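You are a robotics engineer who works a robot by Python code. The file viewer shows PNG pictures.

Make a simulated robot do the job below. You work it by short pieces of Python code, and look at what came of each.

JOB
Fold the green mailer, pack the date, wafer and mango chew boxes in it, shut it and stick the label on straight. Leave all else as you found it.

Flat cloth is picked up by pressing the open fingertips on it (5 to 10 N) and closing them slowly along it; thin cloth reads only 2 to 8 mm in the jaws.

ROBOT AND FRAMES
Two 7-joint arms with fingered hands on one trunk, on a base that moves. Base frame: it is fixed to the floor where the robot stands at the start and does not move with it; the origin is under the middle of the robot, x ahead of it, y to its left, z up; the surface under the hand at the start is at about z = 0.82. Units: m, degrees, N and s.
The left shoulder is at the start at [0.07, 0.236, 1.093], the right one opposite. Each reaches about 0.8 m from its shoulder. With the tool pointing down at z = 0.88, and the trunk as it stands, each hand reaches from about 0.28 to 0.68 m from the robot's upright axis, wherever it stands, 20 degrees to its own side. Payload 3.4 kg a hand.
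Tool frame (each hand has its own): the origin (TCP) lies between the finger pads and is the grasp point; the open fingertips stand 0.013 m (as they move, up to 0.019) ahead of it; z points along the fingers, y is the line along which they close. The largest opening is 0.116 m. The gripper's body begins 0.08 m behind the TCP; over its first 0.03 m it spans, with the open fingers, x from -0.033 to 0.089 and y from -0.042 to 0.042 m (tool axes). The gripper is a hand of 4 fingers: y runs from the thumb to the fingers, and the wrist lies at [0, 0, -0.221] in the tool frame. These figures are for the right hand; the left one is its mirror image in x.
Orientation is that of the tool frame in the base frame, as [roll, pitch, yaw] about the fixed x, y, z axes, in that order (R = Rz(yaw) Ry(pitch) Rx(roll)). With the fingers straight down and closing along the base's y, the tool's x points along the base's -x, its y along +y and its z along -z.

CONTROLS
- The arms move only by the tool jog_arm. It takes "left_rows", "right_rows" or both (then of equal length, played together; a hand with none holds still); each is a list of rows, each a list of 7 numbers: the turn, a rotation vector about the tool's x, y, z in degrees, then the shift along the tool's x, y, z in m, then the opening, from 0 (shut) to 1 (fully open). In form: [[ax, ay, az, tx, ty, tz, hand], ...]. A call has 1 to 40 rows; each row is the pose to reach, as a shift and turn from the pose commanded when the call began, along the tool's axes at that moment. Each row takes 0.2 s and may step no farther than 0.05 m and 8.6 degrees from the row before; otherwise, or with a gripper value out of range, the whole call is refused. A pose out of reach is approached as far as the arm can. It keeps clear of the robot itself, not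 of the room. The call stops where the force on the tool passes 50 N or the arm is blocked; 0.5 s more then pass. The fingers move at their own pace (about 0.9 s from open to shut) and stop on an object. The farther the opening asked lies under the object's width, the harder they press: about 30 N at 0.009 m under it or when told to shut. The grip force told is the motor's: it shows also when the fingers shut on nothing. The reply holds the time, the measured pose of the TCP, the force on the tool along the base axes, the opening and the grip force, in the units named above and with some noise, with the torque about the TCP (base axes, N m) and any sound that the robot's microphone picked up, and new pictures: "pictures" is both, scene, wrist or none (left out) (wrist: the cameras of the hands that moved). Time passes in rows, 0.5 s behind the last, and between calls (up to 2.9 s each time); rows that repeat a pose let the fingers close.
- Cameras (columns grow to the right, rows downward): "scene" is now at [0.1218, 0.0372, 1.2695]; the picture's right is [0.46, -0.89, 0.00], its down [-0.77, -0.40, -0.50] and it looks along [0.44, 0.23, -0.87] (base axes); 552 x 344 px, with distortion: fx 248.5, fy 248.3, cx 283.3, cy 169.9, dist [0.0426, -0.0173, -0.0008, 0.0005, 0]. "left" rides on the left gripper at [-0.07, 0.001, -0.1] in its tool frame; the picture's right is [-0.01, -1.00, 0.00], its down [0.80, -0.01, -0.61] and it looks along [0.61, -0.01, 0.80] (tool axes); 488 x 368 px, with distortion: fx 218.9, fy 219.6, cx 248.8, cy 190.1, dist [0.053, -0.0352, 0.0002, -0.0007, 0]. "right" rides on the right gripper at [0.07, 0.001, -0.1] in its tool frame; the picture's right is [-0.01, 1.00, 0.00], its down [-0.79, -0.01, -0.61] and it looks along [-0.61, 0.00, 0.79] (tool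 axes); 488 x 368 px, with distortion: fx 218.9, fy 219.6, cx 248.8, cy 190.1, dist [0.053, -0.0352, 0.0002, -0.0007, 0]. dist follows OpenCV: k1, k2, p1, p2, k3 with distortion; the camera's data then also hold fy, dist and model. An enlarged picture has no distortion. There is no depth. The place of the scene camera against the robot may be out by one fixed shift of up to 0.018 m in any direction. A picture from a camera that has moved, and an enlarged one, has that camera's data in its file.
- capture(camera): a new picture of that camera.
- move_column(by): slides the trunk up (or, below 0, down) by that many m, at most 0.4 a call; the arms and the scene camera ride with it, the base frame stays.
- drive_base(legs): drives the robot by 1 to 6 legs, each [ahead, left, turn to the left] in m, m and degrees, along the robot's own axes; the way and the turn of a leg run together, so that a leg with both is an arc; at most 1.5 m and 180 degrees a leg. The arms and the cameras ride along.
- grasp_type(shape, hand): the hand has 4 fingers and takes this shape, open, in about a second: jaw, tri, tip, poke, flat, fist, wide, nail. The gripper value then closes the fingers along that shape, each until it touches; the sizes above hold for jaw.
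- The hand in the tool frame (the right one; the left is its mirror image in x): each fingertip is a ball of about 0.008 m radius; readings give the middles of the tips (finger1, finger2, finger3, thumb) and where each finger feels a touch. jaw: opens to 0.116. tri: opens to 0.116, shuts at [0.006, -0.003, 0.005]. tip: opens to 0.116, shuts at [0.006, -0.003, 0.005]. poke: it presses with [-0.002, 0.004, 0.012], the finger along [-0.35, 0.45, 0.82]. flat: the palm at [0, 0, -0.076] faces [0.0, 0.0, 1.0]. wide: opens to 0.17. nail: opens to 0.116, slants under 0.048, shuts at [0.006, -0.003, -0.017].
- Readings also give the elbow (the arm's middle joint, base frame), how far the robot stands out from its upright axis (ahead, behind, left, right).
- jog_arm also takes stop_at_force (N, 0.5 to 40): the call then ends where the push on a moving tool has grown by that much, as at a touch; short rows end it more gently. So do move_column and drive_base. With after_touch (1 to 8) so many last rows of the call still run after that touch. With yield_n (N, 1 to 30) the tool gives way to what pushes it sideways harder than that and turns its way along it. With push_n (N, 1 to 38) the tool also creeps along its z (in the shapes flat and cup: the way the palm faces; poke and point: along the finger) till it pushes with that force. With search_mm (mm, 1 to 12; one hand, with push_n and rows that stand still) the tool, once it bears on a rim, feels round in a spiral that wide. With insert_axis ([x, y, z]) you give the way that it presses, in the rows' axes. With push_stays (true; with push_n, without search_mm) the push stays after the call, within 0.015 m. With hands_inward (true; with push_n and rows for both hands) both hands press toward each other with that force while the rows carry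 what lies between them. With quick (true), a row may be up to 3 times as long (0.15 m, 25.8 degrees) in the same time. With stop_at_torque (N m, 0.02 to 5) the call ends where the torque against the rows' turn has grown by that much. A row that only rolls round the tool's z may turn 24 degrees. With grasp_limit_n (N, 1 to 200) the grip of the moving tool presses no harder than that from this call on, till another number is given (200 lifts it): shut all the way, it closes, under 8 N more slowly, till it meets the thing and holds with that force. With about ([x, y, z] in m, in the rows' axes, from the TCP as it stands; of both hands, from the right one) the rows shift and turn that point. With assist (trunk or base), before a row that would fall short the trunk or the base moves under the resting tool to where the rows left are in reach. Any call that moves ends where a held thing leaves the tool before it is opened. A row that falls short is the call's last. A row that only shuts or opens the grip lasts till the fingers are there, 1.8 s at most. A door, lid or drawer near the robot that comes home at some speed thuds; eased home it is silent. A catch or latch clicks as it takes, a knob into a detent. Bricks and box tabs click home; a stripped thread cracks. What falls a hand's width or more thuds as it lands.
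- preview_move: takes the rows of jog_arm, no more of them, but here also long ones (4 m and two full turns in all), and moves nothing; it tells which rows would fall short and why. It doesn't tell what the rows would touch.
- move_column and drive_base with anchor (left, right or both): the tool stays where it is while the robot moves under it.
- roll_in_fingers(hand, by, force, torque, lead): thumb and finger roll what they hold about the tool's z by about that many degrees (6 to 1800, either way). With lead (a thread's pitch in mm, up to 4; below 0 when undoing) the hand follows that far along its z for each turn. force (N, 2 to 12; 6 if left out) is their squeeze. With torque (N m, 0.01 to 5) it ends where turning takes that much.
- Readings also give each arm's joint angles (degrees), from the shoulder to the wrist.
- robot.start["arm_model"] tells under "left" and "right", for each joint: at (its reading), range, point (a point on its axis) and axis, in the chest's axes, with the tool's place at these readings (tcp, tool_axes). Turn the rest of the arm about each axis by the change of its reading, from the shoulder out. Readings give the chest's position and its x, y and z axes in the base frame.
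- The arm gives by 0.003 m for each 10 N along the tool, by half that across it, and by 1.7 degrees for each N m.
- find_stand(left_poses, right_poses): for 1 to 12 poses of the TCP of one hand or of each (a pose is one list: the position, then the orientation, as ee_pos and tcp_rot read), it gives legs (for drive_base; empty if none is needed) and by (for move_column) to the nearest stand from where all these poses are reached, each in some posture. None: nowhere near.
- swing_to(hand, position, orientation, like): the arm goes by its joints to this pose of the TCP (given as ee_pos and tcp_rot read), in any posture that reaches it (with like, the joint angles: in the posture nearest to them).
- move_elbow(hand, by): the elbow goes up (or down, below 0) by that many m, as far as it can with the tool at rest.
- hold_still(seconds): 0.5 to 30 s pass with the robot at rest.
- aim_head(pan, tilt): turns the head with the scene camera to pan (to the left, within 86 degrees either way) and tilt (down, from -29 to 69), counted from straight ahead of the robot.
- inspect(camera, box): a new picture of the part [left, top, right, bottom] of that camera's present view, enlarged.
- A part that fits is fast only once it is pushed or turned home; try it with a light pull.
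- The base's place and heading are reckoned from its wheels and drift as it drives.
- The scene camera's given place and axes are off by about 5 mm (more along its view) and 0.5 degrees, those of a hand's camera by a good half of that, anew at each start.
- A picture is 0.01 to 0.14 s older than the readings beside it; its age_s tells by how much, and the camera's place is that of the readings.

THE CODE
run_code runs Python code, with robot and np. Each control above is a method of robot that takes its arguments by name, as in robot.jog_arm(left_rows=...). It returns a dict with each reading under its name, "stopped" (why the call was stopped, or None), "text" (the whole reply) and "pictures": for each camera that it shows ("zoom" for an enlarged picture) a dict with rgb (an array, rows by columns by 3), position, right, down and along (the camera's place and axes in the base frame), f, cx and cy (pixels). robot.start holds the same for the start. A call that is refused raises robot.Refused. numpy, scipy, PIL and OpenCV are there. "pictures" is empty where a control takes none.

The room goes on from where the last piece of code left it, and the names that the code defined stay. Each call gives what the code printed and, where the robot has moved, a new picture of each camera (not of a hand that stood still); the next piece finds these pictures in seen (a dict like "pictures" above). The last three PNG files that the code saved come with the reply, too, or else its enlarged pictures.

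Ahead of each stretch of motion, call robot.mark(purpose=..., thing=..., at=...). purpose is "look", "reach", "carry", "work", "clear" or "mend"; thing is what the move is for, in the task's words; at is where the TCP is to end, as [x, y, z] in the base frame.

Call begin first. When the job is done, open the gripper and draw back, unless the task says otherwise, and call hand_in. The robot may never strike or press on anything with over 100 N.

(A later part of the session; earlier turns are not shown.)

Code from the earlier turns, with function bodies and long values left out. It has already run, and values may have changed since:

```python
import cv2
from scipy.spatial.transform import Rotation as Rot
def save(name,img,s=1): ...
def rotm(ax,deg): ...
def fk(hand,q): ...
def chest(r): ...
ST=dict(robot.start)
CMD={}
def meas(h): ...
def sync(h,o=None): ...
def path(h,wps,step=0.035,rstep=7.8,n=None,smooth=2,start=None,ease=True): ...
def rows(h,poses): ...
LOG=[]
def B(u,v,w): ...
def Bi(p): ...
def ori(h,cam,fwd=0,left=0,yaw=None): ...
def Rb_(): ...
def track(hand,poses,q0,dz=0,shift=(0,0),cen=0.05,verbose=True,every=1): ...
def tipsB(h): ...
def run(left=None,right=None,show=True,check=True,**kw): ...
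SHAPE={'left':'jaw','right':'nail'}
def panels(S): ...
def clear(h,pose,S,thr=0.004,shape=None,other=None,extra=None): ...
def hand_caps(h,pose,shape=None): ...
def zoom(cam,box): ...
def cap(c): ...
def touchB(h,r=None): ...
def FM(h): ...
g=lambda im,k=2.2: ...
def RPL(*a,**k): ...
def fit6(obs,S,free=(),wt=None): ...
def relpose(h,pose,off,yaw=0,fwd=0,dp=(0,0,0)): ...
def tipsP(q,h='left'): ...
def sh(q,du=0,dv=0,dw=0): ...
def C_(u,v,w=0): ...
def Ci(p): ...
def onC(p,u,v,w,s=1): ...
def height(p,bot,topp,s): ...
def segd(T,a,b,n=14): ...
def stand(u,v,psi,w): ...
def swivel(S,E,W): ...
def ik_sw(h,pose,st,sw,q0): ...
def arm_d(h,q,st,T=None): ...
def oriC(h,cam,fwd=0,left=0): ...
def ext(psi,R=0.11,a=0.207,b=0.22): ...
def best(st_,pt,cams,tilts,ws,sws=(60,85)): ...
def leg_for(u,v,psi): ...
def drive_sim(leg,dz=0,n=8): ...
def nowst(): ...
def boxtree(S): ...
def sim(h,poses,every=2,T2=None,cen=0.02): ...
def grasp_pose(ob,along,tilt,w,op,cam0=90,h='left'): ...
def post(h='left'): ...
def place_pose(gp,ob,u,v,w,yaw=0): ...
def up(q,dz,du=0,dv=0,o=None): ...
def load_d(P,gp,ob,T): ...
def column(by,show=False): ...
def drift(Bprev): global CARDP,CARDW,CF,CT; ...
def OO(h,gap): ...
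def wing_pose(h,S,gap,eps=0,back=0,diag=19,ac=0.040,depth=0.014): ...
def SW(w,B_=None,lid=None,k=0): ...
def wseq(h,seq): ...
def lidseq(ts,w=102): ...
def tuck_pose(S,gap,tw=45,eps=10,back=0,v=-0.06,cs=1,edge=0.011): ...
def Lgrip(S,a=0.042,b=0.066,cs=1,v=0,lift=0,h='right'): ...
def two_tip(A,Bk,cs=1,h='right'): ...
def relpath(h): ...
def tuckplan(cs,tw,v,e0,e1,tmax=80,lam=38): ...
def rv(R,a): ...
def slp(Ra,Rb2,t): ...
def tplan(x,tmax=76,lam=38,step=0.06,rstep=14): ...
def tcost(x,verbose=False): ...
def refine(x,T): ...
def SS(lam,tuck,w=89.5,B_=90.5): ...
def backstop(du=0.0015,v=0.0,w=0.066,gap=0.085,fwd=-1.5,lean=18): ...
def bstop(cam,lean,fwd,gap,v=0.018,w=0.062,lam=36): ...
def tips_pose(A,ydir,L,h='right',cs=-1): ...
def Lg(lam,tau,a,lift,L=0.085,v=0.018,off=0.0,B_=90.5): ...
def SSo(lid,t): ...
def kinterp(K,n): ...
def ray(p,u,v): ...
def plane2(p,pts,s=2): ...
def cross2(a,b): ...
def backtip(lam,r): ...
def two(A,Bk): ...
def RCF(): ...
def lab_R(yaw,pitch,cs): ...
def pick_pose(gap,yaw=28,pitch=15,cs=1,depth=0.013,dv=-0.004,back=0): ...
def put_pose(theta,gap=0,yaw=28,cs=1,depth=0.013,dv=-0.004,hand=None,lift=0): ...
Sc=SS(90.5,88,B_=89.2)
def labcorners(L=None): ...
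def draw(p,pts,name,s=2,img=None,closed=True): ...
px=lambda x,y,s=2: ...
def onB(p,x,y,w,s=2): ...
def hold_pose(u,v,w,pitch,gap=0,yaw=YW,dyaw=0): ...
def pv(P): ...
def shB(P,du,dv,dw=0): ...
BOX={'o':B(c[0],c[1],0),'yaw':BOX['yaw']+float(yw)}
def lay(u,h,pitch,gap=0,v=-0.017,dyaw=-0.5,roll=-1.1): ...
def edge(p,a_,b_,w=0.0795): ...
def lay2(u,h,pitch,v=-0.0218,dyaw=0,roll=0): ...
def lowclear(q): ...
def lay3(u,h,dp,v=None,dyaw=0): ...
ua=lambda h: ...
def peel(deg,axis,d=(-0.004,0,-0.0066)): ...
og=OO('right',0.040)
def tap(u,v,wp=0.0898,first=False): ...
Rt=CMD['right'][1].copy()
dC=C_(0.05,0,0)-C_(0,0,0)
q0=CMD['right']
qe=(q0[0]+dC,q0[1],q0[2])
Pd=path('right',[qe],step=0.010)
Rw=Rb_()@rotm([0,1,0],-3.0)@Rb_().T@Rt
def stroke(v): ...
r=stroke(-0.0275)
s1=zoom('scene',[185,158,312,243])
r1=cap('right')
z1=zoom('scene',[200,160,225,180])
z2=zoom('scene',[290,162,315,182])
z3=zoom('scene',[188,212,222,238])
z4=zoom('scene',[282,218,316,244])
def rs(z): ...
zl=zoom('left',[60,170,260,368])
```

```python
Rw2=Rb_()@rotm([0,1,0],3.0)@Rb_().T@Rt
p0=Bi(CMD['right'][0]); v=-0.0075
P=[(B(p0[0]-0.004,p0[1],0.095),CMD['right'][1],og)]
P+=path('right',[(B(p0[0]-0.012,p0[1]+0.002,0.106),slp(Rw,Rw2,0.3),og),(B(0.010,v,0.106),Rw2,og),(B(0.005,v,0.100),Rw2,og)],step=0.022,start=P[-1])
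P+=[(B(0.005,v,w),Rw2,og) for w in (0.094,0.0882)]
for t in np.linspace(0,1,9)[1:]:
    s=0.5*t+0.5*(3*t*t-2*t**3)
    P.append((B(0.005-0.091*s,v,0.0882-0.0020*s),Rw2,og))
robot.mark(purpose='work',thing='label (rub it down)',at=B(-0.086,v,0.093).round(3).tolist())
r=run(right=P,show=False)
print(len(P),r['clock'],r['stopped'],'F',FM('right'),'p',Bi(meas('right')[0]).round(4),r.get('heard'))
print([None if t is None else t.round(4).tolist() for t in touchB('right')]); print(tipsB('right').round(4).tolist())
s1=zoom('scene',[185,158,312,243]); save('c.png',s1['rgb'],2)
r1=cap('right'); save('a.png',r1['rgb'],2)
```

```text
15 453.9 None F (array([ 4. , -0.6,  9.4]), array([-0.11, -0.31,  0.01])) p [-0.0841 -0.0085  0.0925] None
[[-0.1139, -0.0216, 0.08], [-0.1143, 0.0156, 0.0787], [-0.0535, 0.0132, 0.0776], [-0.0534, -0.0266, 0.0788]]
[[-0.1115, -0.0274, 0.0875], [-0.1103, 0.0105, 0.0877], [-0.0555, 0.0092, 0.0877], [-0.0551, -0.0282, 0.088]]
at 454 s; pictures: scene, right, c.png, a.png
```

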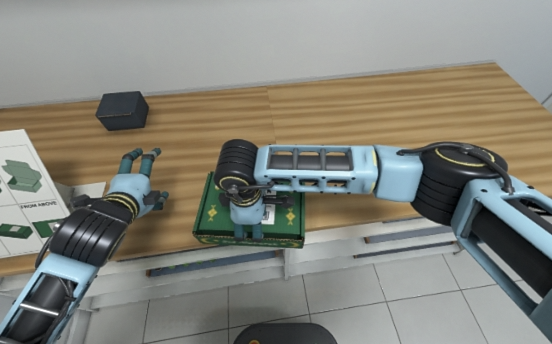

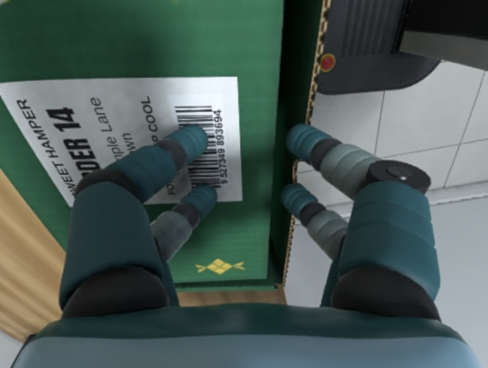

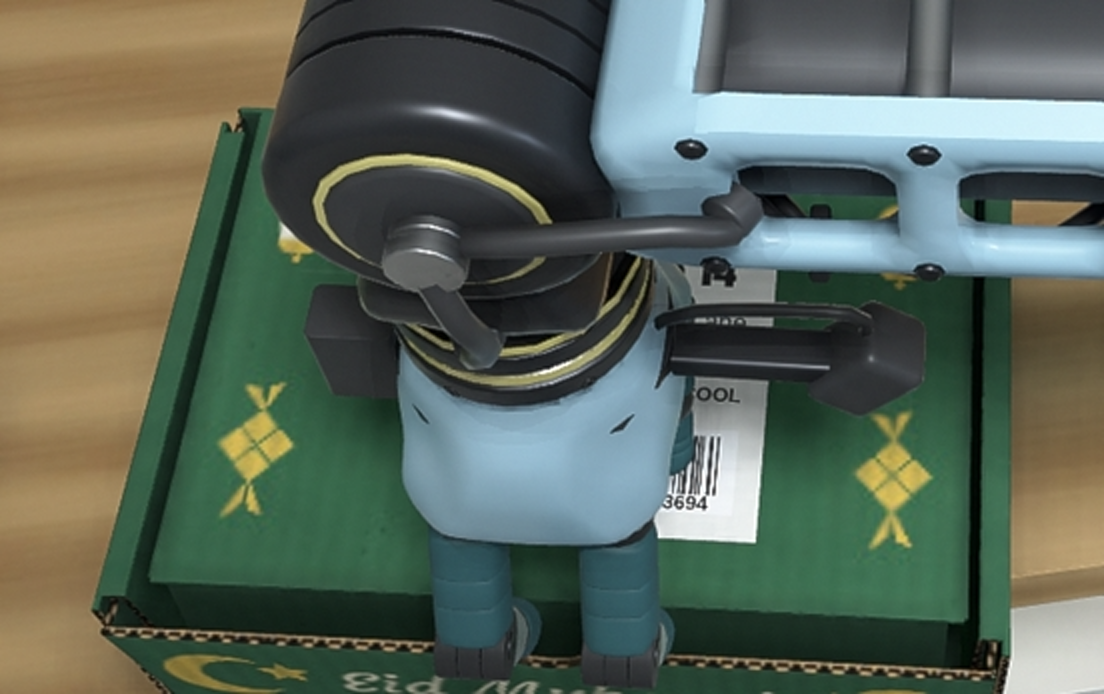

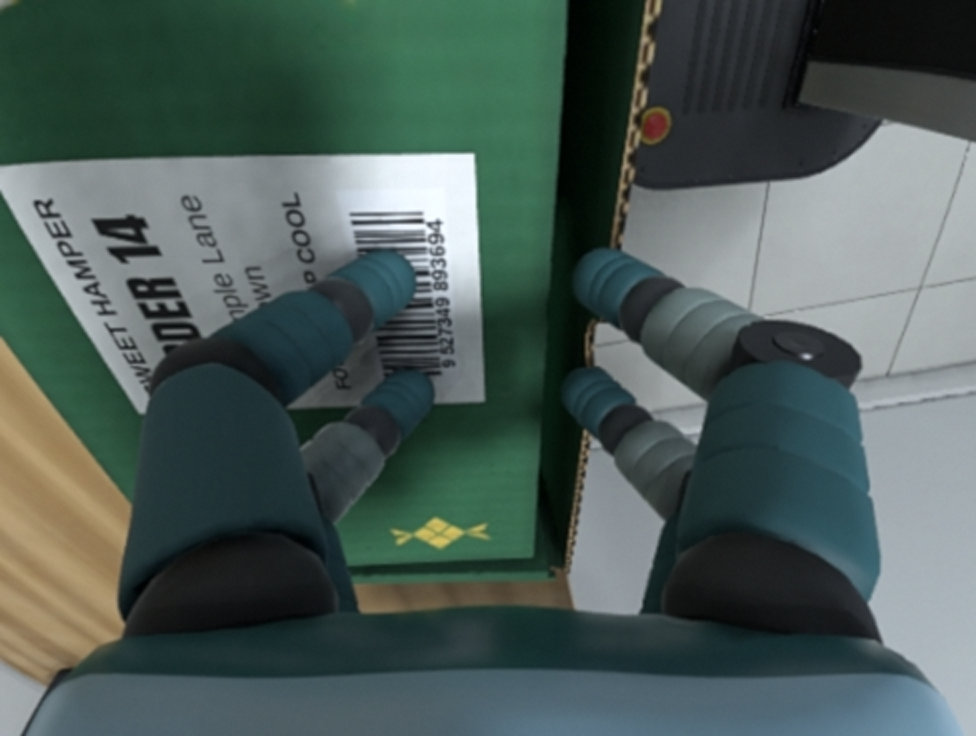

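```python
p0=Bi(CMD['right'][0])
P=[(B(p0[0]+0.003,p0[1],0.092),Rw2,og),(B(p0[0]+0.004,p0[1],0.100),Rw2,og)]
P+=path('right',[(B(p0[0]+0.004,p0[1]-0.002,0.115),Rw2,og),(B(p0[0],-0.045,0.135),Rw2,og)],step=0.02,start=P[-1])
robot.mark(purpose='clear',thing='label',at=P[-1][0].round(3).tolist())
r=run(right=P,show=True)
s1=zoom('scene',[180,160,316,252]); save('c.png',s1['rgb'],2)
r1=cap('right'); save('a.png',r1['rgb'],2)
zl=zoom('left',[40,170,260,368]); save('b.png',zl['rgb'],2)
for i in range(110,118):
    q=LOG[i]
    for h in ('left','right'):
        R=Rot.from_euler('xyz',q[h+'_tcp_rot'],degrees=True).as_matrix(); Rr=Rb_().T@R
        print(i,h,Bi(np.array(q[h+'_ee_pos'])).round(3),'z',Rr[:,2].round(2),'x',Rr[:,0].round(2),q[h+'_opening'],q[h+'_shape'],np.round(q[h+'_joint angles']).tolist(),q['robot x, y, heading'],round(q['chest position'][2],3))
```

```text
t=455.6 stopped=None
 left: p=[0.3234, 0.2164, 0.9875] rpy=[-122.7, 4.3, -77.4] F=[0.0, -1.0, -0.1] M=[0.03, 0.02, -0.03] open=0.091 grip=0.1 q=[-27.6, 31.0, 0.3, 137.2, -2.7, -54.5, -149.0] elb=[-0.1516, 0.226, 1.0556]
 right: p=[0.2736, -0.0549, 0.9558] rpy=[179.2, 0.0, -85.3] F=[-0.9, 0.0, -0.4] M=[0.04, -0.01, -0.01] open=0.0408 grip=0.1 q=[68.6, 12.5, -87.2, 100.2, -110.2, 91.7, 90.7] elb=[0.2761, -0.3622, 1.1821]
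 right joints allow a turn about the tool's z of: [100.0, -260.0]
  err right [-1.4 -1.   0.8] 0.2
110 left [-0.124  0.171  0.133] z [ 0.94 -0.28 -0.2 ] x [0.26 0.2  0.94] 0.0448 wide [-15.0, 58.0, -62.0, 116.0, -92.0, -51.0, 48.0] [-0.0915, -0.0541, 8.6] 1.347
110 right [-0.059 -0.092  0.194] z [ 0.31  0.9  -0.31] x [-0.9   0.17 -0.41] 0.0 jaw [-10.0, 57.0, -28.0, 115.0, -58.0, 30.0, 66.0] [-0.0915, -0.0541, 8.6] 1.347
111 left [0.13  0.021 0.137] z [ 0.01 -0.34 -0.94] x [ 0.83 -0.53  0.2 ] 0.0119 wide [63.0, 2.0, -69.0, 38.0, 76.0, -70.0, -98.0] [-0.0915, -0.0541, 8.6] 1.349
111 right [-0.016  0.006  0.325] z [ 0.09  0.   -1.  ] x [ 0.01 -1.    0.  ] 0.0686 jaw [79.0, 18.0, -75.0, 101.0, -104.0, 102.0, 81.0] [-0.0915, -0.0541, 8.6] 1.349
112 left [0.123 0.02  0.067] z [ 0.01 -0.34 -0.94] x [ 0.83 -0.53  0.2 ] 0.0121 wide [63.0, 4.0, -70.0, 43.0, 77.0, -70.0, -95.0] [-0.0915, -0.0541, 8.6] 1.276
112 right [-0.053  0.005  0.162] z [ 0.15  0.   -0.99] x [ 0.01 -1.    0.  ] 0.0699 jaw [71.0, 21.0, -86.0, 110.0, -117.0, 93.0, 89.0] [-0.0915, -0.0541, 8.6] 1.276
113 left [0.123 0.02  0.067] z [ 0.   -0.34 -0.94] x [ 0.83 -0.53  0.2 ] 0.012 wide [63.0, 4.0, -70.0, 43.0, 77.0, -70.0, -95.0] [-0.0915, -0.0541, 8.6] 1.276
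113 right [-0.03   0.007  0.135] z [ 0.12  0.   -0.99] x [ 0.02 -1.    0.  ] 0.0688 jaw [70.0, 20.0, -87.0, 102.0, -117.0, 90.0, 84.0] [-0.0915, -0.0541, 8.6] 1.276
114 left [0.123 0.021 0.067] z [ 0.   -0.34 -0.94] x [ 0.83 -0.53  0.2 ] 0.012 wide [63.0, 4.0, -70.0, 43.0, 77.0, -70.0, -95.0] [-0.0915, -0.0541, 8.6] 1.276
114 right [-0.042  0.006  0.111] z [ 0.35  0.01 -0.94] x [ 0.02 -1.   -0.  ] 0.0692 jaw [67.0, 21.0, -95.0, 111.0, -135.0, 88.0, 95.0] [-0.0915, -0.0541, 8.6] 1.276
115 left [0.123 0.021 0.067] z [ 0.   -0.34 -0.94] x [ 0.83 -0.53  0.19] 0.012 wide [63.0, 4.0, -70.0, 43.0, 77.0, -70.0, -95.0] [-0.0915, -0.0541, 8.6] 1.276
115 right [-0.052  0.006  0.101] z [-0.02 -0.   -1.  ] x [ 0.02 -1.    0.  ] 0.0853 jaw [65.0, 19.0, -87.0, 97.0, -112.0, 88.0, 80.0] [-0.0915, -0.0541, 8.6] 1.276
116 left [0.123 0.02  0.067] z [ 0.   -0.34 -0.94] x [ 0.83 -0.53  0.19] 0.0121 wide [63.0, 4.0, -70.0, 43.0, 77.0, -70.0, -95.0] [-0.0915, -0.0541, 8.6] 1.276
116 right [-0.053  0.007  0.093] z [-0.02 -0.01 -1.  ] x [ 0.01 -1.    0.01] 0.084 jaw [65.0, 18.0, -88.0, 97.0, -114.0, 87.0, 80.0] [-0.0915, -0.0541, 8.6] 1.276
117 left [0.133 0.023 0.081] z [ 0.   -0.34 -0.94] x [ 0.83 -0.53  0.19] 0.0121 wide [65.0, 4.0, -70.0, 40.0, 77.0, -72.0, -97.0] [-0.0915, -0.0541, 8.6] 1.276
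117 right [-0.051  0.006  0.116] z [-0.03 -0.   -1.  ] x [ 0.02 -1.    0.  ] 0.0827 jaw [66.0, 19.0, -86.0, 98.0, -111.0, 90.0, 80.0] [-0.0915, -0.0541, 8.6] 1.276
at 456 s; pictures: scene, right, c.png, a.png, b.png
```

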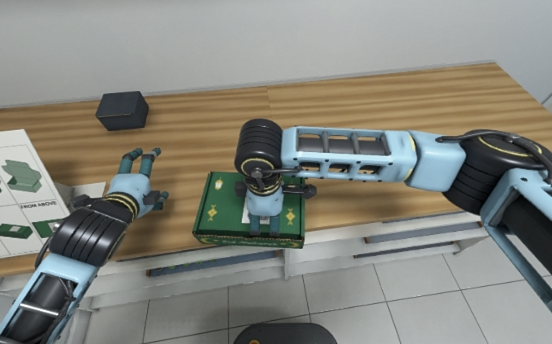

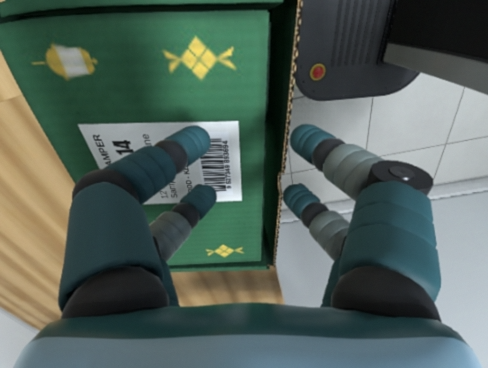

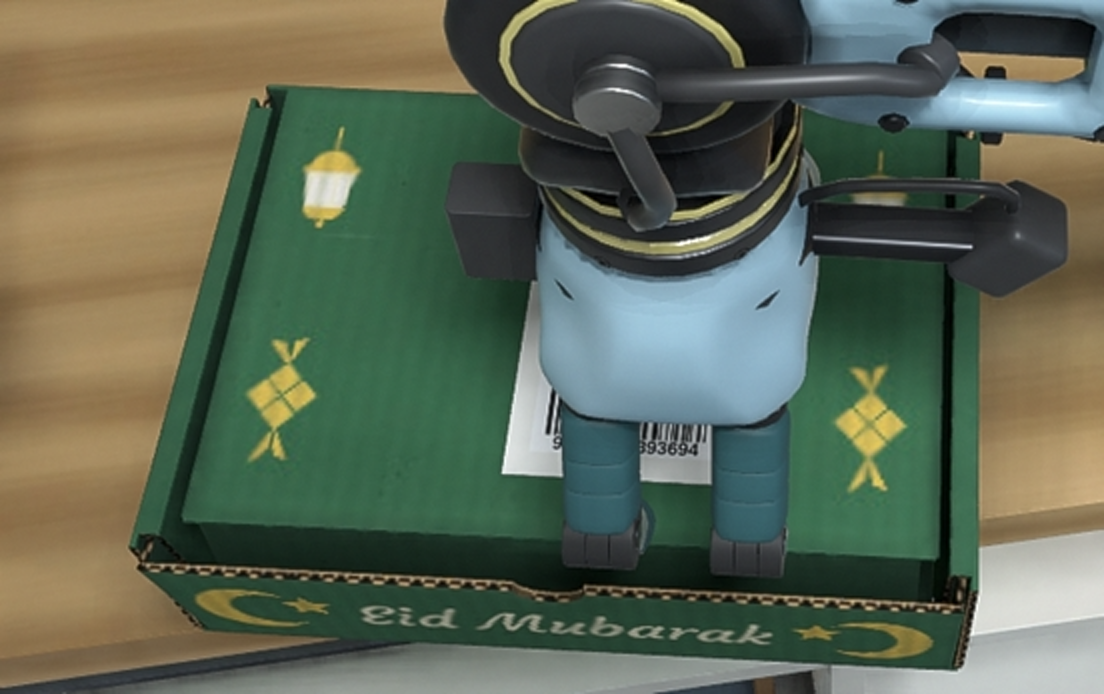

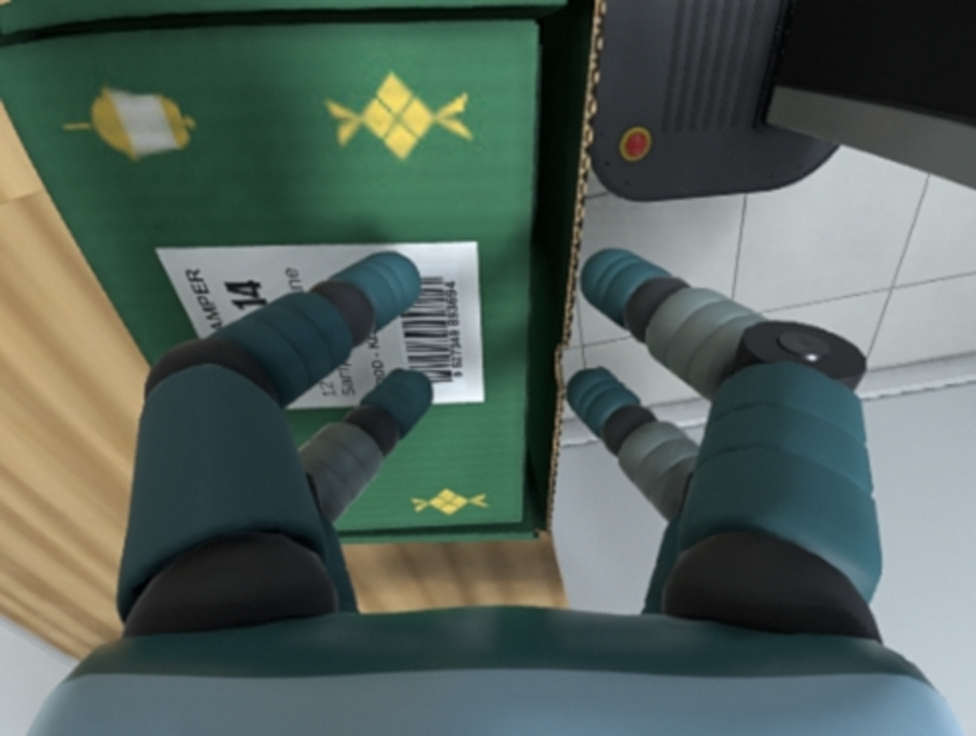

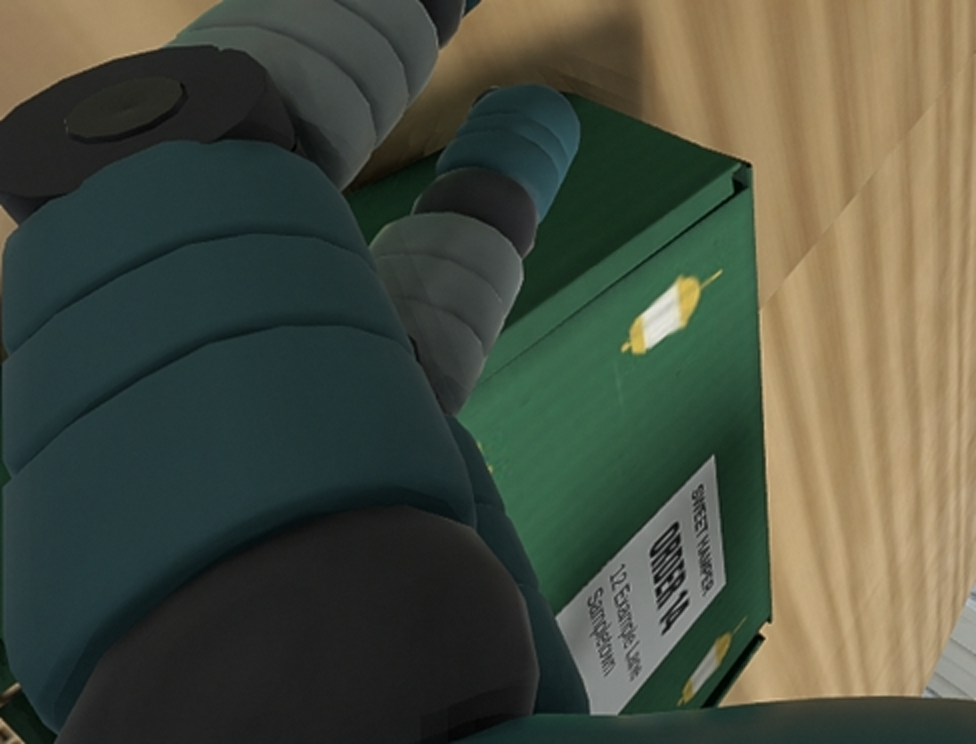

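```python
pts={'wall BL end':(254,100,0.0795),'wall BR end':(978,134,0.0795),'wall FL end':(132,546,0.0795),'wall FR end':(976,594,0.0795),'front rim L':(140,567,0.079),'front rim R':(972,609,0.079),'foot FL':(199,628,0.0),'foot FR':(960,668,0.0),'lid FL':(184,521,0.079),'lid FR':(937,559,0.079),'lid BL':(284,87,0.080)}
for k,(x,y,w) in pts.items():
    X=onB(s1,x,y,w); print(k,X.round(4),'CF',Ci(B(*X))[:2].round(4))
print(BOX, SHAPE)
print({k:(np.round(P_.reshape(-1,3).min(0),3).tolist(),np.round(P_.reshape(-1,3).max(0),3).tolist()) for k,P_ in panels(Sc).items()})
```

```text
wall BL end [0.0577 0.1289 0.0795] CF [0.1108 0.1036]
wall BR end [ 0.0514 -0.1315  0.0795] CF [ 0.0521 -0.1502]
wall FL end [-0.1088  0.1329  0.0795] CF [-0.0515  0.1412]
wall FR end [-0.1155 -0.1285  0.0795] CF [-0.1107 -0.1135]
front rim L [-0.1152  0.129   0.079 ] CF [-0.0585  0.1386]
front rim R [-0.12   -0.1272  0.079 ] CF [-0.1149 -0.1114]
foot FL [-0.1085  0.134   0.    ] CF [-0.051   0.1422]
foot FR [-0.1138 -0.1283  0.    ] CF [-0.109  -0.1137]
lid FL [-0.1     0.1188  0.079 ] CF [-0.0457  0.1255]
lid FR [-0.1047 -0.1166  0.079 ] CF [-0.0977 -0.1041]
lid BL [0.0634 0.119  0.08  ] CF [0.1143 0.0928]
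{'o': array([ 0.3558, -0.0001,  0.82  ]), 'yaw': 6.011892940757002} {'left': 'wide', 'right': 'jaw'}
{'base': ([-0.08, -0.129, 0.002], [0.08, 0.129, 0.002]), 'F': ([-0.086, -0.127, 0.002], [-0.081, 0.127, 0.079]), 'eFL': ([-0.086, 0.127, 0.005], [-0.005, 0.128, 0.079]), 'eFR': ([-0.086, -0.127, 0.005], [-0.005, -0.127, 0.079]), 'B': ([0.081, -0.127, 0.002], [0.082, 0.127, 0.079]), 'eBL': ([0.004, 0.127, 0.005], [0.082, 0.128, 0.078]), 'eBR': ([0.004, -0.127, 0.005], [0.082, -0.127, 0.078]), 'lid': ([-0.079, -0.119, 0.078], [0.082, 0.119, 0.079]), 'tuck': ([-0.081, -0.113, 0.005], [-0.079, 0.113, 0.078]), 'wL': ([-0.072, 0.119, 0.009], [0.08, 0.12, 0.079]), 'wR': ([-0.072, -0.12, 0.009], [0.08, -0.119, 0.079]), 'oL': ([-0.082, 0.13, 0.002], [0.082, 0.13, 0.08]), 'sL': ([-0.078, 0.122, 0.08], [0.078, 0.13, 0.08]), 'iL': ([-0.077, 0.122, 0.004], [0.077, 0.122, 0.08]), 'oR': ([-0.082, -0.13, 0.002], [0.082, -0.13, 0.08]), 'sR': ([-0.078, -0.13, 0.08], [0.078, -0.122, 0.08]), 'iR': ([-0.077, -0.122, 0.004], [0.077, -0.122, 0.08])}
at 456 s; pictures: none, as the robot has not moved
```

```python
BOX_old=dict(BOX); o_new=B(-0.0288,0.0005,0); BOX['o']=o_new; BOX['yaw']=BOX_old['yaw']-1.42
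sync('left'); print(BOX, Bi(CMD['right'][0]).round(3), Bi(CMD['left'][0]).round(3))
D=0.068
Rr=ori('right',-90); og2=OO('right',0.03)
PRa=path('right',[(B(-0.125,-0.015,0.125),Rr,og2),(B(-0.143,0.0,0.095),Rr,og2),(B(-0.143,0.0,0.070),Rr,og2)],step=0.02)
print('right',len(PRa),robot.preview_move(right_rows=rows('right',PRa))['text'].split('\n')[0][:200])
for q in PRa: print(Bi(q[0]).round(3),clear('right',q,Sc,0.012))
for cam_,lean in [(148,-20),(180,-20),(165,-20),(120,-20),(90,-15)]:
    Rl=ori('left',cam_,0,lean); ol=OO('left',0.03)
    W=[(B(0.10,0.16,0.17),slp(CMD['left'][1],Rl,0.5),OO('left',0.05)),(B(0.175,0.03,0.125),Rl,ol),(B(0.178,0.0,0.068),Rl,ol)]
    PL_=path('left',W,step=0.035)
    o=track('left',PL_,ST['left_joint angles'],verbose=False)
    print(cam_,lean,len(PL_),pv(PL_),o[-1][0].round(),round(o[-1][1]*1000))
```

```text
{'o': array([ 0.3271, -0.0027,  0.82  ]), 'yaw': 4.591892940757002} [-0.056 -0.047  0.135] [0.014 0.219 0.168]
right 8 every row is in reach
[-0.065 -0.043  0.134] 
[-0.083 -0.034  0.131] 
[-0.101 -0.026  0.128] 
[-0.119 -0.018  0.126] 
[-0.131 -0.01   0.115] 
[-0.141 -0.002  0.099] 
[-0.143 -0.     0.08 ] 
[-0.143 -0.     0.07 ] f3dist/F:10.9 thdist/F:10.9
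148 -20 15 every row is in reach [  67.    1.  -65.   21.   80.  -72. -113.] 0
180 -20 17 every row is in reach [ 67.   1. -67.  21.  81. -72. -81.] 0
165 -20 16 every row is in reach [ 67.   1. -66.  21.  80. -72. -96.] 0
120 -20 13 every row is in reach [  67.    1.  -68.   21.   82.  -72. -141.] 0
90 -15 12 every row is in reach [  70.   -1.  -80.   20.   89.  -71. -167.] 0
at 456 s; pictures: scene
```

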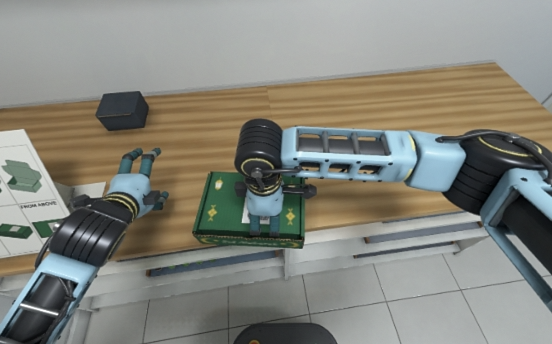

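```python
for xy in [(601,30),(586,200),(571,335),(552,520)]:
    try: print('rim',onB(r1,*xy,0.079).round(4))
    except Exception as e: print(e)
Rl=ori('left',180,0,-25); ol=OO('left',0.012)
W=[(B(0.11,0.16,0.17),slp(CMD['left'][1],Rl,0.55),OO('left',0.045)),(B(0.180,0.035,0.120),slp(CMD['left'][1],Rl,0.95),ol),(B(0.178,-0.005,0.062),Rl,ol)]
PL_=path('left',W,step=0.035)
PRa=path('right',[(B(-0.125,-0.015,0.125),Rr,og2),(B(-0.143,0.0,0.095),Rr,og2),(B(-0.143,0.0,0.070),Rr,og2)],n=9)
PRb=path('right',[(B(-0.088,0.0,0.070),Rr,og2)],n=len(PL_)-9,start=PRa[-1])
PR_=PRa+PRb
print(len(PL_),robot.preview_move(left_rows=rows('left',PL_),right_rows=rows('right',PR_))['text'].split('\n')[0][:200])
for ql,qr in zip(PL_,PR_):
    s=max(0,Bi(qr[0])[0]+0.132) if Bi(qr[0])[2]<0.075 else 0
    qs=(ql[0]-Rb_()@np.array([s+0.008,0,0]),ql[1],ql[2])
    print(Bi(ql[0]).round(3),Bi(qr[0]).round(3),clear('left',qs,Sc,0.012),'|',clear('left',ql,Sc,0.03,other=hand_caps('right',qr))[:80])
o=sim('left',PL_,every=3)
```

```text
rim [-0.0886 -0.1202  0.079 ]
rim [-0.0898 -0.0744  0.079 ]
rim [-0.0899 -0.0195  0.079 ]
rim [-0.0906  0.1113  0.079 ]
17 every row is in reach
[0.02  0.215 0.168] [-0.061 -0.045  0.134]  | 
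[0.032 0.208 0.168] [-0.075 -0.038  0.132]  | 
[0.044 0.201 0.168] [-0.093 -0.03   0.13 ]  | 
[0.055 0.193 0.169] [-0.11  -0.022  0.127]  | 
[0.067 0.186 0.169] [-0.126 -0.014  0.123]  | 
[0.079 0.179 0.169] [-0.136 -0.006  0.107]  | 
[0.091 0.171 0.17 ] [-0.143 -0.     0.091]  | 
[0.103 0.164 0.17 ] [-0.143 -0.     0.075]  | 
[0.115 0.151 0.166] [-0.143 -0.     0.07 ]  | 
[0.127 0.13  0.158] [-0.141 -0.     0.07 ]  | 
[0.139 0.109 0.149] [-0.135 -0.     0.07 ]  | 
[0.151 0.087 0.141] [-0.126 -0.     0.07 ]  | 
[0.163 0.066 0.132] [-0.116  0.     0.07 ]  | 
[0.175 0.045 0.124] [-0.105  0.     0.07 ]  | 
[0.179 0.024 0.104] [-0.096  0.     0.07 ]  | 
[0.178 0.005 0.076] [-0.09  0.    0.07]  | 
[ 0.178 -0.005  0.062] [-0.088  0.     0.07 ] thprox/B:11.6 thprox/lid:11.6 | 
0 [0.068 0.2   0.168] [-23, 38, -4, 136, -1, -60, -140] e 0 sw 43 card [368, 280, 270, 178] 
3 [0.098 0.171 0.169] [4, 37, -17, 127, 11, -84, -124] e 0 sw 41 card [285, 270, 276, 196] 
6 [0.128 0.142 0.17 ] [26, 35, -26, 111, 28, -96, -107] e 0 sw 43 card [239, 240, 269, 219] 
9 [0.153 0.093 0.158] [46, 32, -41, 89, 48, -93, -88] e 0 sw 50 card [223, 224, 275, 262] 
12 [0.174 0.023 0.132] [56, 20, -47, 61, 60, -87, -79] e 0 sw 49 card [243, 243, 297, 297] 
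15 [ 0.175 -0.04   0.076] [62, 3, -48, 26, 67, -76, -83] e 0 sw 45 card [303, 292, 324, 324] 
16 [ 0.172 -0.05   0.062] [66, -4, -47, 11, 69, -72, -89] e 1 sw 129 card [332, 311, 330, 330]
at 456 s; pictures: scene
```

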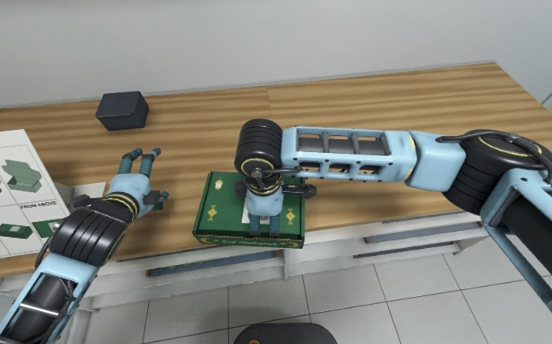

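```python
Rl=ori('left',180,8,-18)
W=[(B(0.11,0.16,0.17),slp(CMD['left'][1],Rl,0.55),OO('left',0.045)),(B(0.181,0.035,0.120),slp(CMD['left'][1],Rl,0.95),ol),(B(0.181,-0.003,0.064),Rl,ol)]
PL_=path('left',W,step=0.035)
PRb=path('right',[(B(-0.090,0.0,0.070),Rr,og2)],n=len(PL_)-9,start=PRa[-1]); PR_=PRa+PRb
o=track('left',PL_,ST['left_joint angles'],verbose=False); print(o[-1][0].round(),o[-1][1])
for s in (0.050,0.060,0.064): print(s,clear('left',(PL_[-1][0]-Rb_()@np.array([s,0,0]),Rl,ol),Sc,0.02))
assert o[-1][0][3]>22
robot.mark(purpose='mend',thing='green mailer (onto the counter, back wall upright)',at=PR_[-1][0].round(3).tolist())
r=run(left=PL_,right=PR_)
print(FM('left'),FM('right'),touchB('left'),touchB('right'),r.get('heard'))
s1=zoom('scene',[180,135,316,240]); save('c.png',s1['rgb'],2)
r1=cap('right'); save('a.png',r1['rgb'],2)
l1=cap('left'); save('b.png',l1['rgb'],2)
```

```text
[ 59.  11. -61.  46.  67. -68. -66.] 2.966732183033997e-16
0.05 thprox/B:12.2 thprox/lid:12.2 thdist/B:14.9 thdist/lid:14.9 f1dist/B:17.9 f1dist/lid:17.9
0.06 thprox/B:2.7 thprox/lid:2.7 thdist/B:5.1 thdist/lid:5.1 f1dist/B:8.0 f1dist/lid:8.0 f1tip/B:11.6
0.064 thprox/B:-0.8 thprox/lid:-0.8 thdist/B:1.2 thdist/lid:1.2 f1dist/B:4.0 f1dist/lid:4.0 f1tip/B:7.6
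t=460.0 stopped=None
 left: p=[0.5092, 0.0097, 0.884] rpy=[162.1, -7.6, 7.0] F=[-0.1, 0.6, -0.1] M=[0.01, 0.03, 0.02] open=0.012 grip=0.1 q=[44.9, -13.8, 4.1, 46.9, 4.6, -83.0, -86.9] elb=[0.166, 0.0668, 1.1099]
 right: p=[0.2373, -0.0106, 0.8907] rpy=[-179.8, 0.1, -85.4] F=[-2.4, -0.4, 0.5] M=[0.01, -0.03, 0.03] open=0.0303 grip=0.1 q=[62.0, 2.3, -94.0, 90.8, -118.4, 85.7, 94.4] elb=[0.2552, -0.3135, 1.1484]
 right_touch: [None, None, [-0.0193, -0.0398, -0.008], None]
 left joints allow a turn about the tool's z of: [100.0, -10.0]
 right joints allow a turn about the tool's z of: [100.0, -270.0]
  err left [1.4 0.9 0. ] 0.3
  err right [-0.1 -0.7  0.7] 0.2
(array([-0.1,  0.6, -0.1]), array([0.01, 0.03, 0.02])) (array([-2.4, -0.2,  0.5]), array([ 0.01, -0.03,  0.03])) [None, None, None, None] [None, None, array([-0.0504,  0.0186,  0.0789]), None] None
at 460 s; pictures: scene, right, left, c.png, a.png, b.png
```

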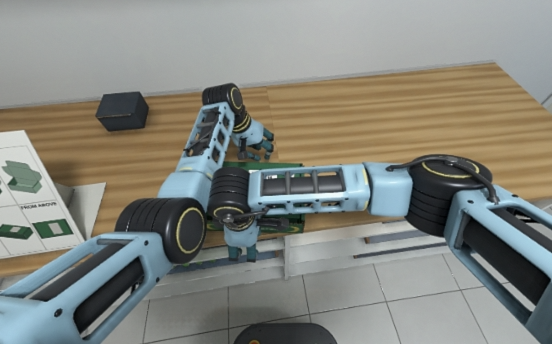

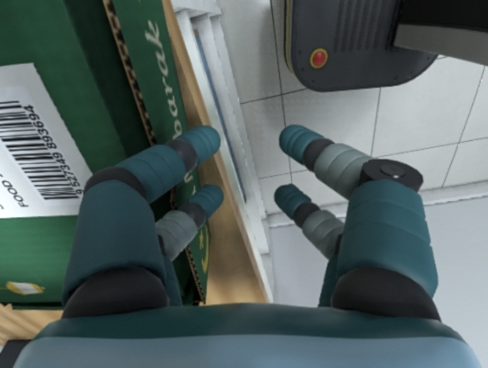

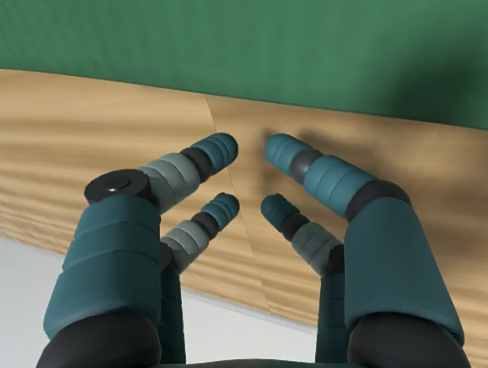

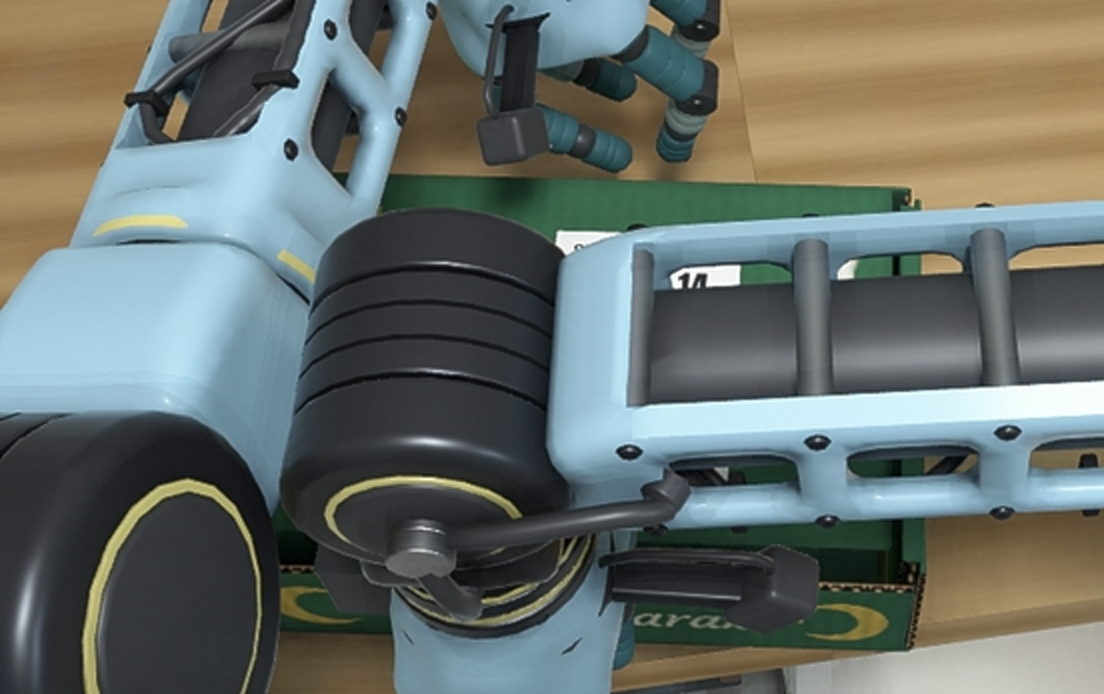

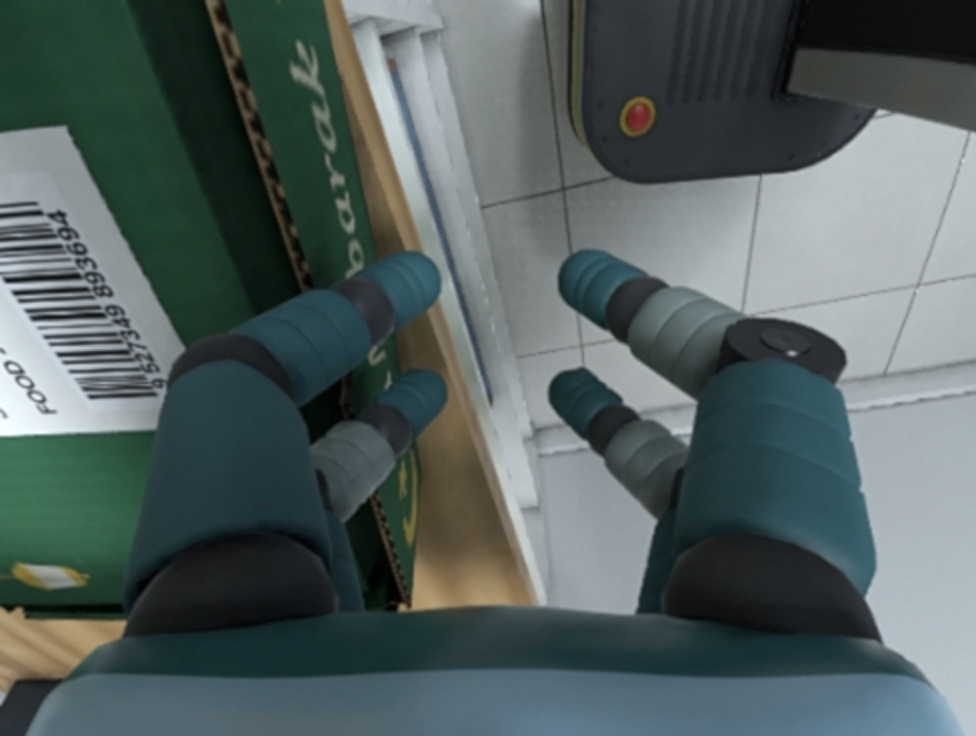

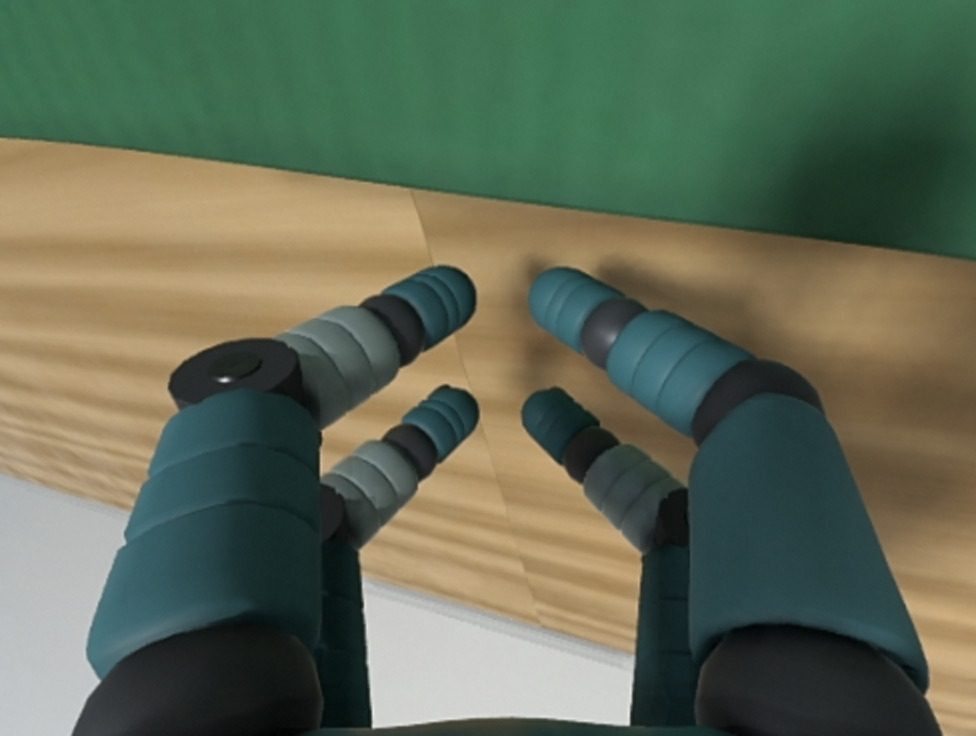

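```python
c,C=chest(ST)
Pl=fk('left',np.array(ST['left_joint angles']))[2]@C.T+c; Pr=fk('right',np.array(ST['right_joint angles']))[2]@C.T+c
print(np.array([Bi(x) for x in Pl]).round(3)); print(np.array([Bi(x) for x in Pr]).round(3))
print('rim',onB(r1,225,30,0.079).round(4),onB(r1,300,270,0.079).round(4),onB(r1,398,590,0.079).round(4))
print('back edge (left cam)',onB(l1,20,138,0.080).round(4),onB(l1,490,200,0.080).round(4),onB(l1,960,257,0.080).round(4))
Pp=path('right',[(B(-0.054,-0.002,0.070),Rr,og2)],step=0.004,ease=False)
print(len(Pp),robot.preview_move(right_rows=rows('right',Pp))['text'].split('\n')[0][:250])
```

```text
[[-0.362  0.064  0.46 ]
 [-0.367  0.131  0.46 ]
 [-0.309  0.115  0.403]
 [-0.155  0.082  0.291]
 [-0.057  0.072  0.267]
 [ 0.149  0.062  0.274]
 [ 0.157  0.046  0.222]]
[[-0.339 -0.273  0.459]
 [-0.334 -0.34   0.459]
 [-0.262 -0.338  0.421]
 [-0.095 -0.306  0.329]
 [-0.077 -0.208  0.308]
 [-0.093 -0.003  0.293]
 [-0.093 -0.003  0.238]]
rim [-0.0451 -0.0743  0.079 ] [-0.0457 -0.0326  0.079 ] [-0.0474  0.1073  0.079 ]
back edge (left cam) [ 0.1293 -0.1025  0.08  ] [0.1277 0.0003 0.08  ] [0.1261 0.0616 0.08  ]
10 every row is in reach
at 460 s; pictures: scene
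```

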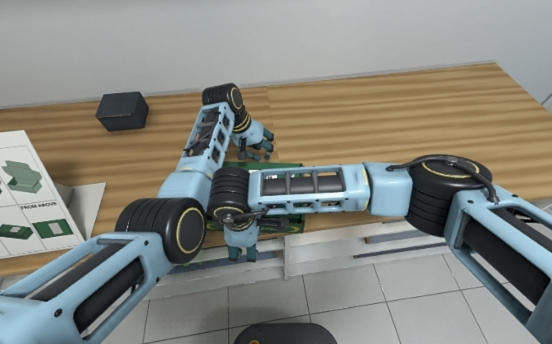

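```python
Rr2=ori('right',-90,0,5)
Pp=path('right',[(B(-0.074,-0.002,0.070),Rr2,og2),(B(-0.054,-0.002,0.070),Rr2,og2)],step=0.004,ease=False)
robot.mark(purpose='mend',thing='green mailer (onto the counter, back wall upright)',at=B(-0.062,-0.002,0.070).round(3).tolist())
r=run(right=Pp,stop_at_force=6)
print(Bi(meas('right')[0]).round(4),FM('left'),FM('right'),touchB('left'),touchB('right'),r.get('heard'))
s1=zoom('scene',[230,135,316,240]); save('c.png',s1['rgb'],2)
r1=cap('right'); save('a.png',r1['rgb'],2)
l1=cap('left'); save('b.png',l1['rgb'],2)
```

```text
t=462.5 stopped=None
 left: p=[0.5085, 0.0091, 0.8845] rpy=[162.1, -7.6, 7.0] F=[3.1, 1.3, 0.1] M=[0.0, 0.01, -0.01] open=0.012 grip=0.0 q=[45.1, -13.7, 4.2, 46.6, 4.7, -82.9, -87.0] elb=[0.1639, 0.0689, 1.1109]
 right: p=[0.2719, -0.011, 0.8922] rpy=[179.9, 4.9, -85.7] F=[-6.2, -1.3, 3.1] M=[0.01, -0.18, -0.08] open=0.0293 grip=0.0 q=[62.2, 6.2, -91.5, 89.0, -117.5, 80.5, 88.5] elb=[0.2612, -0.3304, 1.1489]
 left_touch: [[-0.0263, 0.0249, -0.0124], None, None, [-0.0261, -0.0378, -0.0323]]
 right_touch: [None, None, [-0.0178, -0.0383, -0.006], [0.0192, -0.0396, -0.0086]]
 right joints allow a turn about the tool's z of: [110.0, -260.0]
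  err right [-1.5 -2.   2.2] 0.3
[-0.0557 -0.0039  0.0722] (array([3.2, 1. , 0.1]), array([ 0.  ,  0.01, -0.01])) (array([-6.3, -0.8,  3.1]), array([-0.  , -0.18, -0.08])) [array([ 0.154 , -0.0239,  0.0803]), None, None, array([0.1515, 0.0419, 0.08  ])] [None, None, array([-0.0173,  0.0131,  0.0796]), array([-0.0162, -0.0239,  0.0791])] None
at 463 s; pictures: scene, right, c.png, a.png, b.png
```

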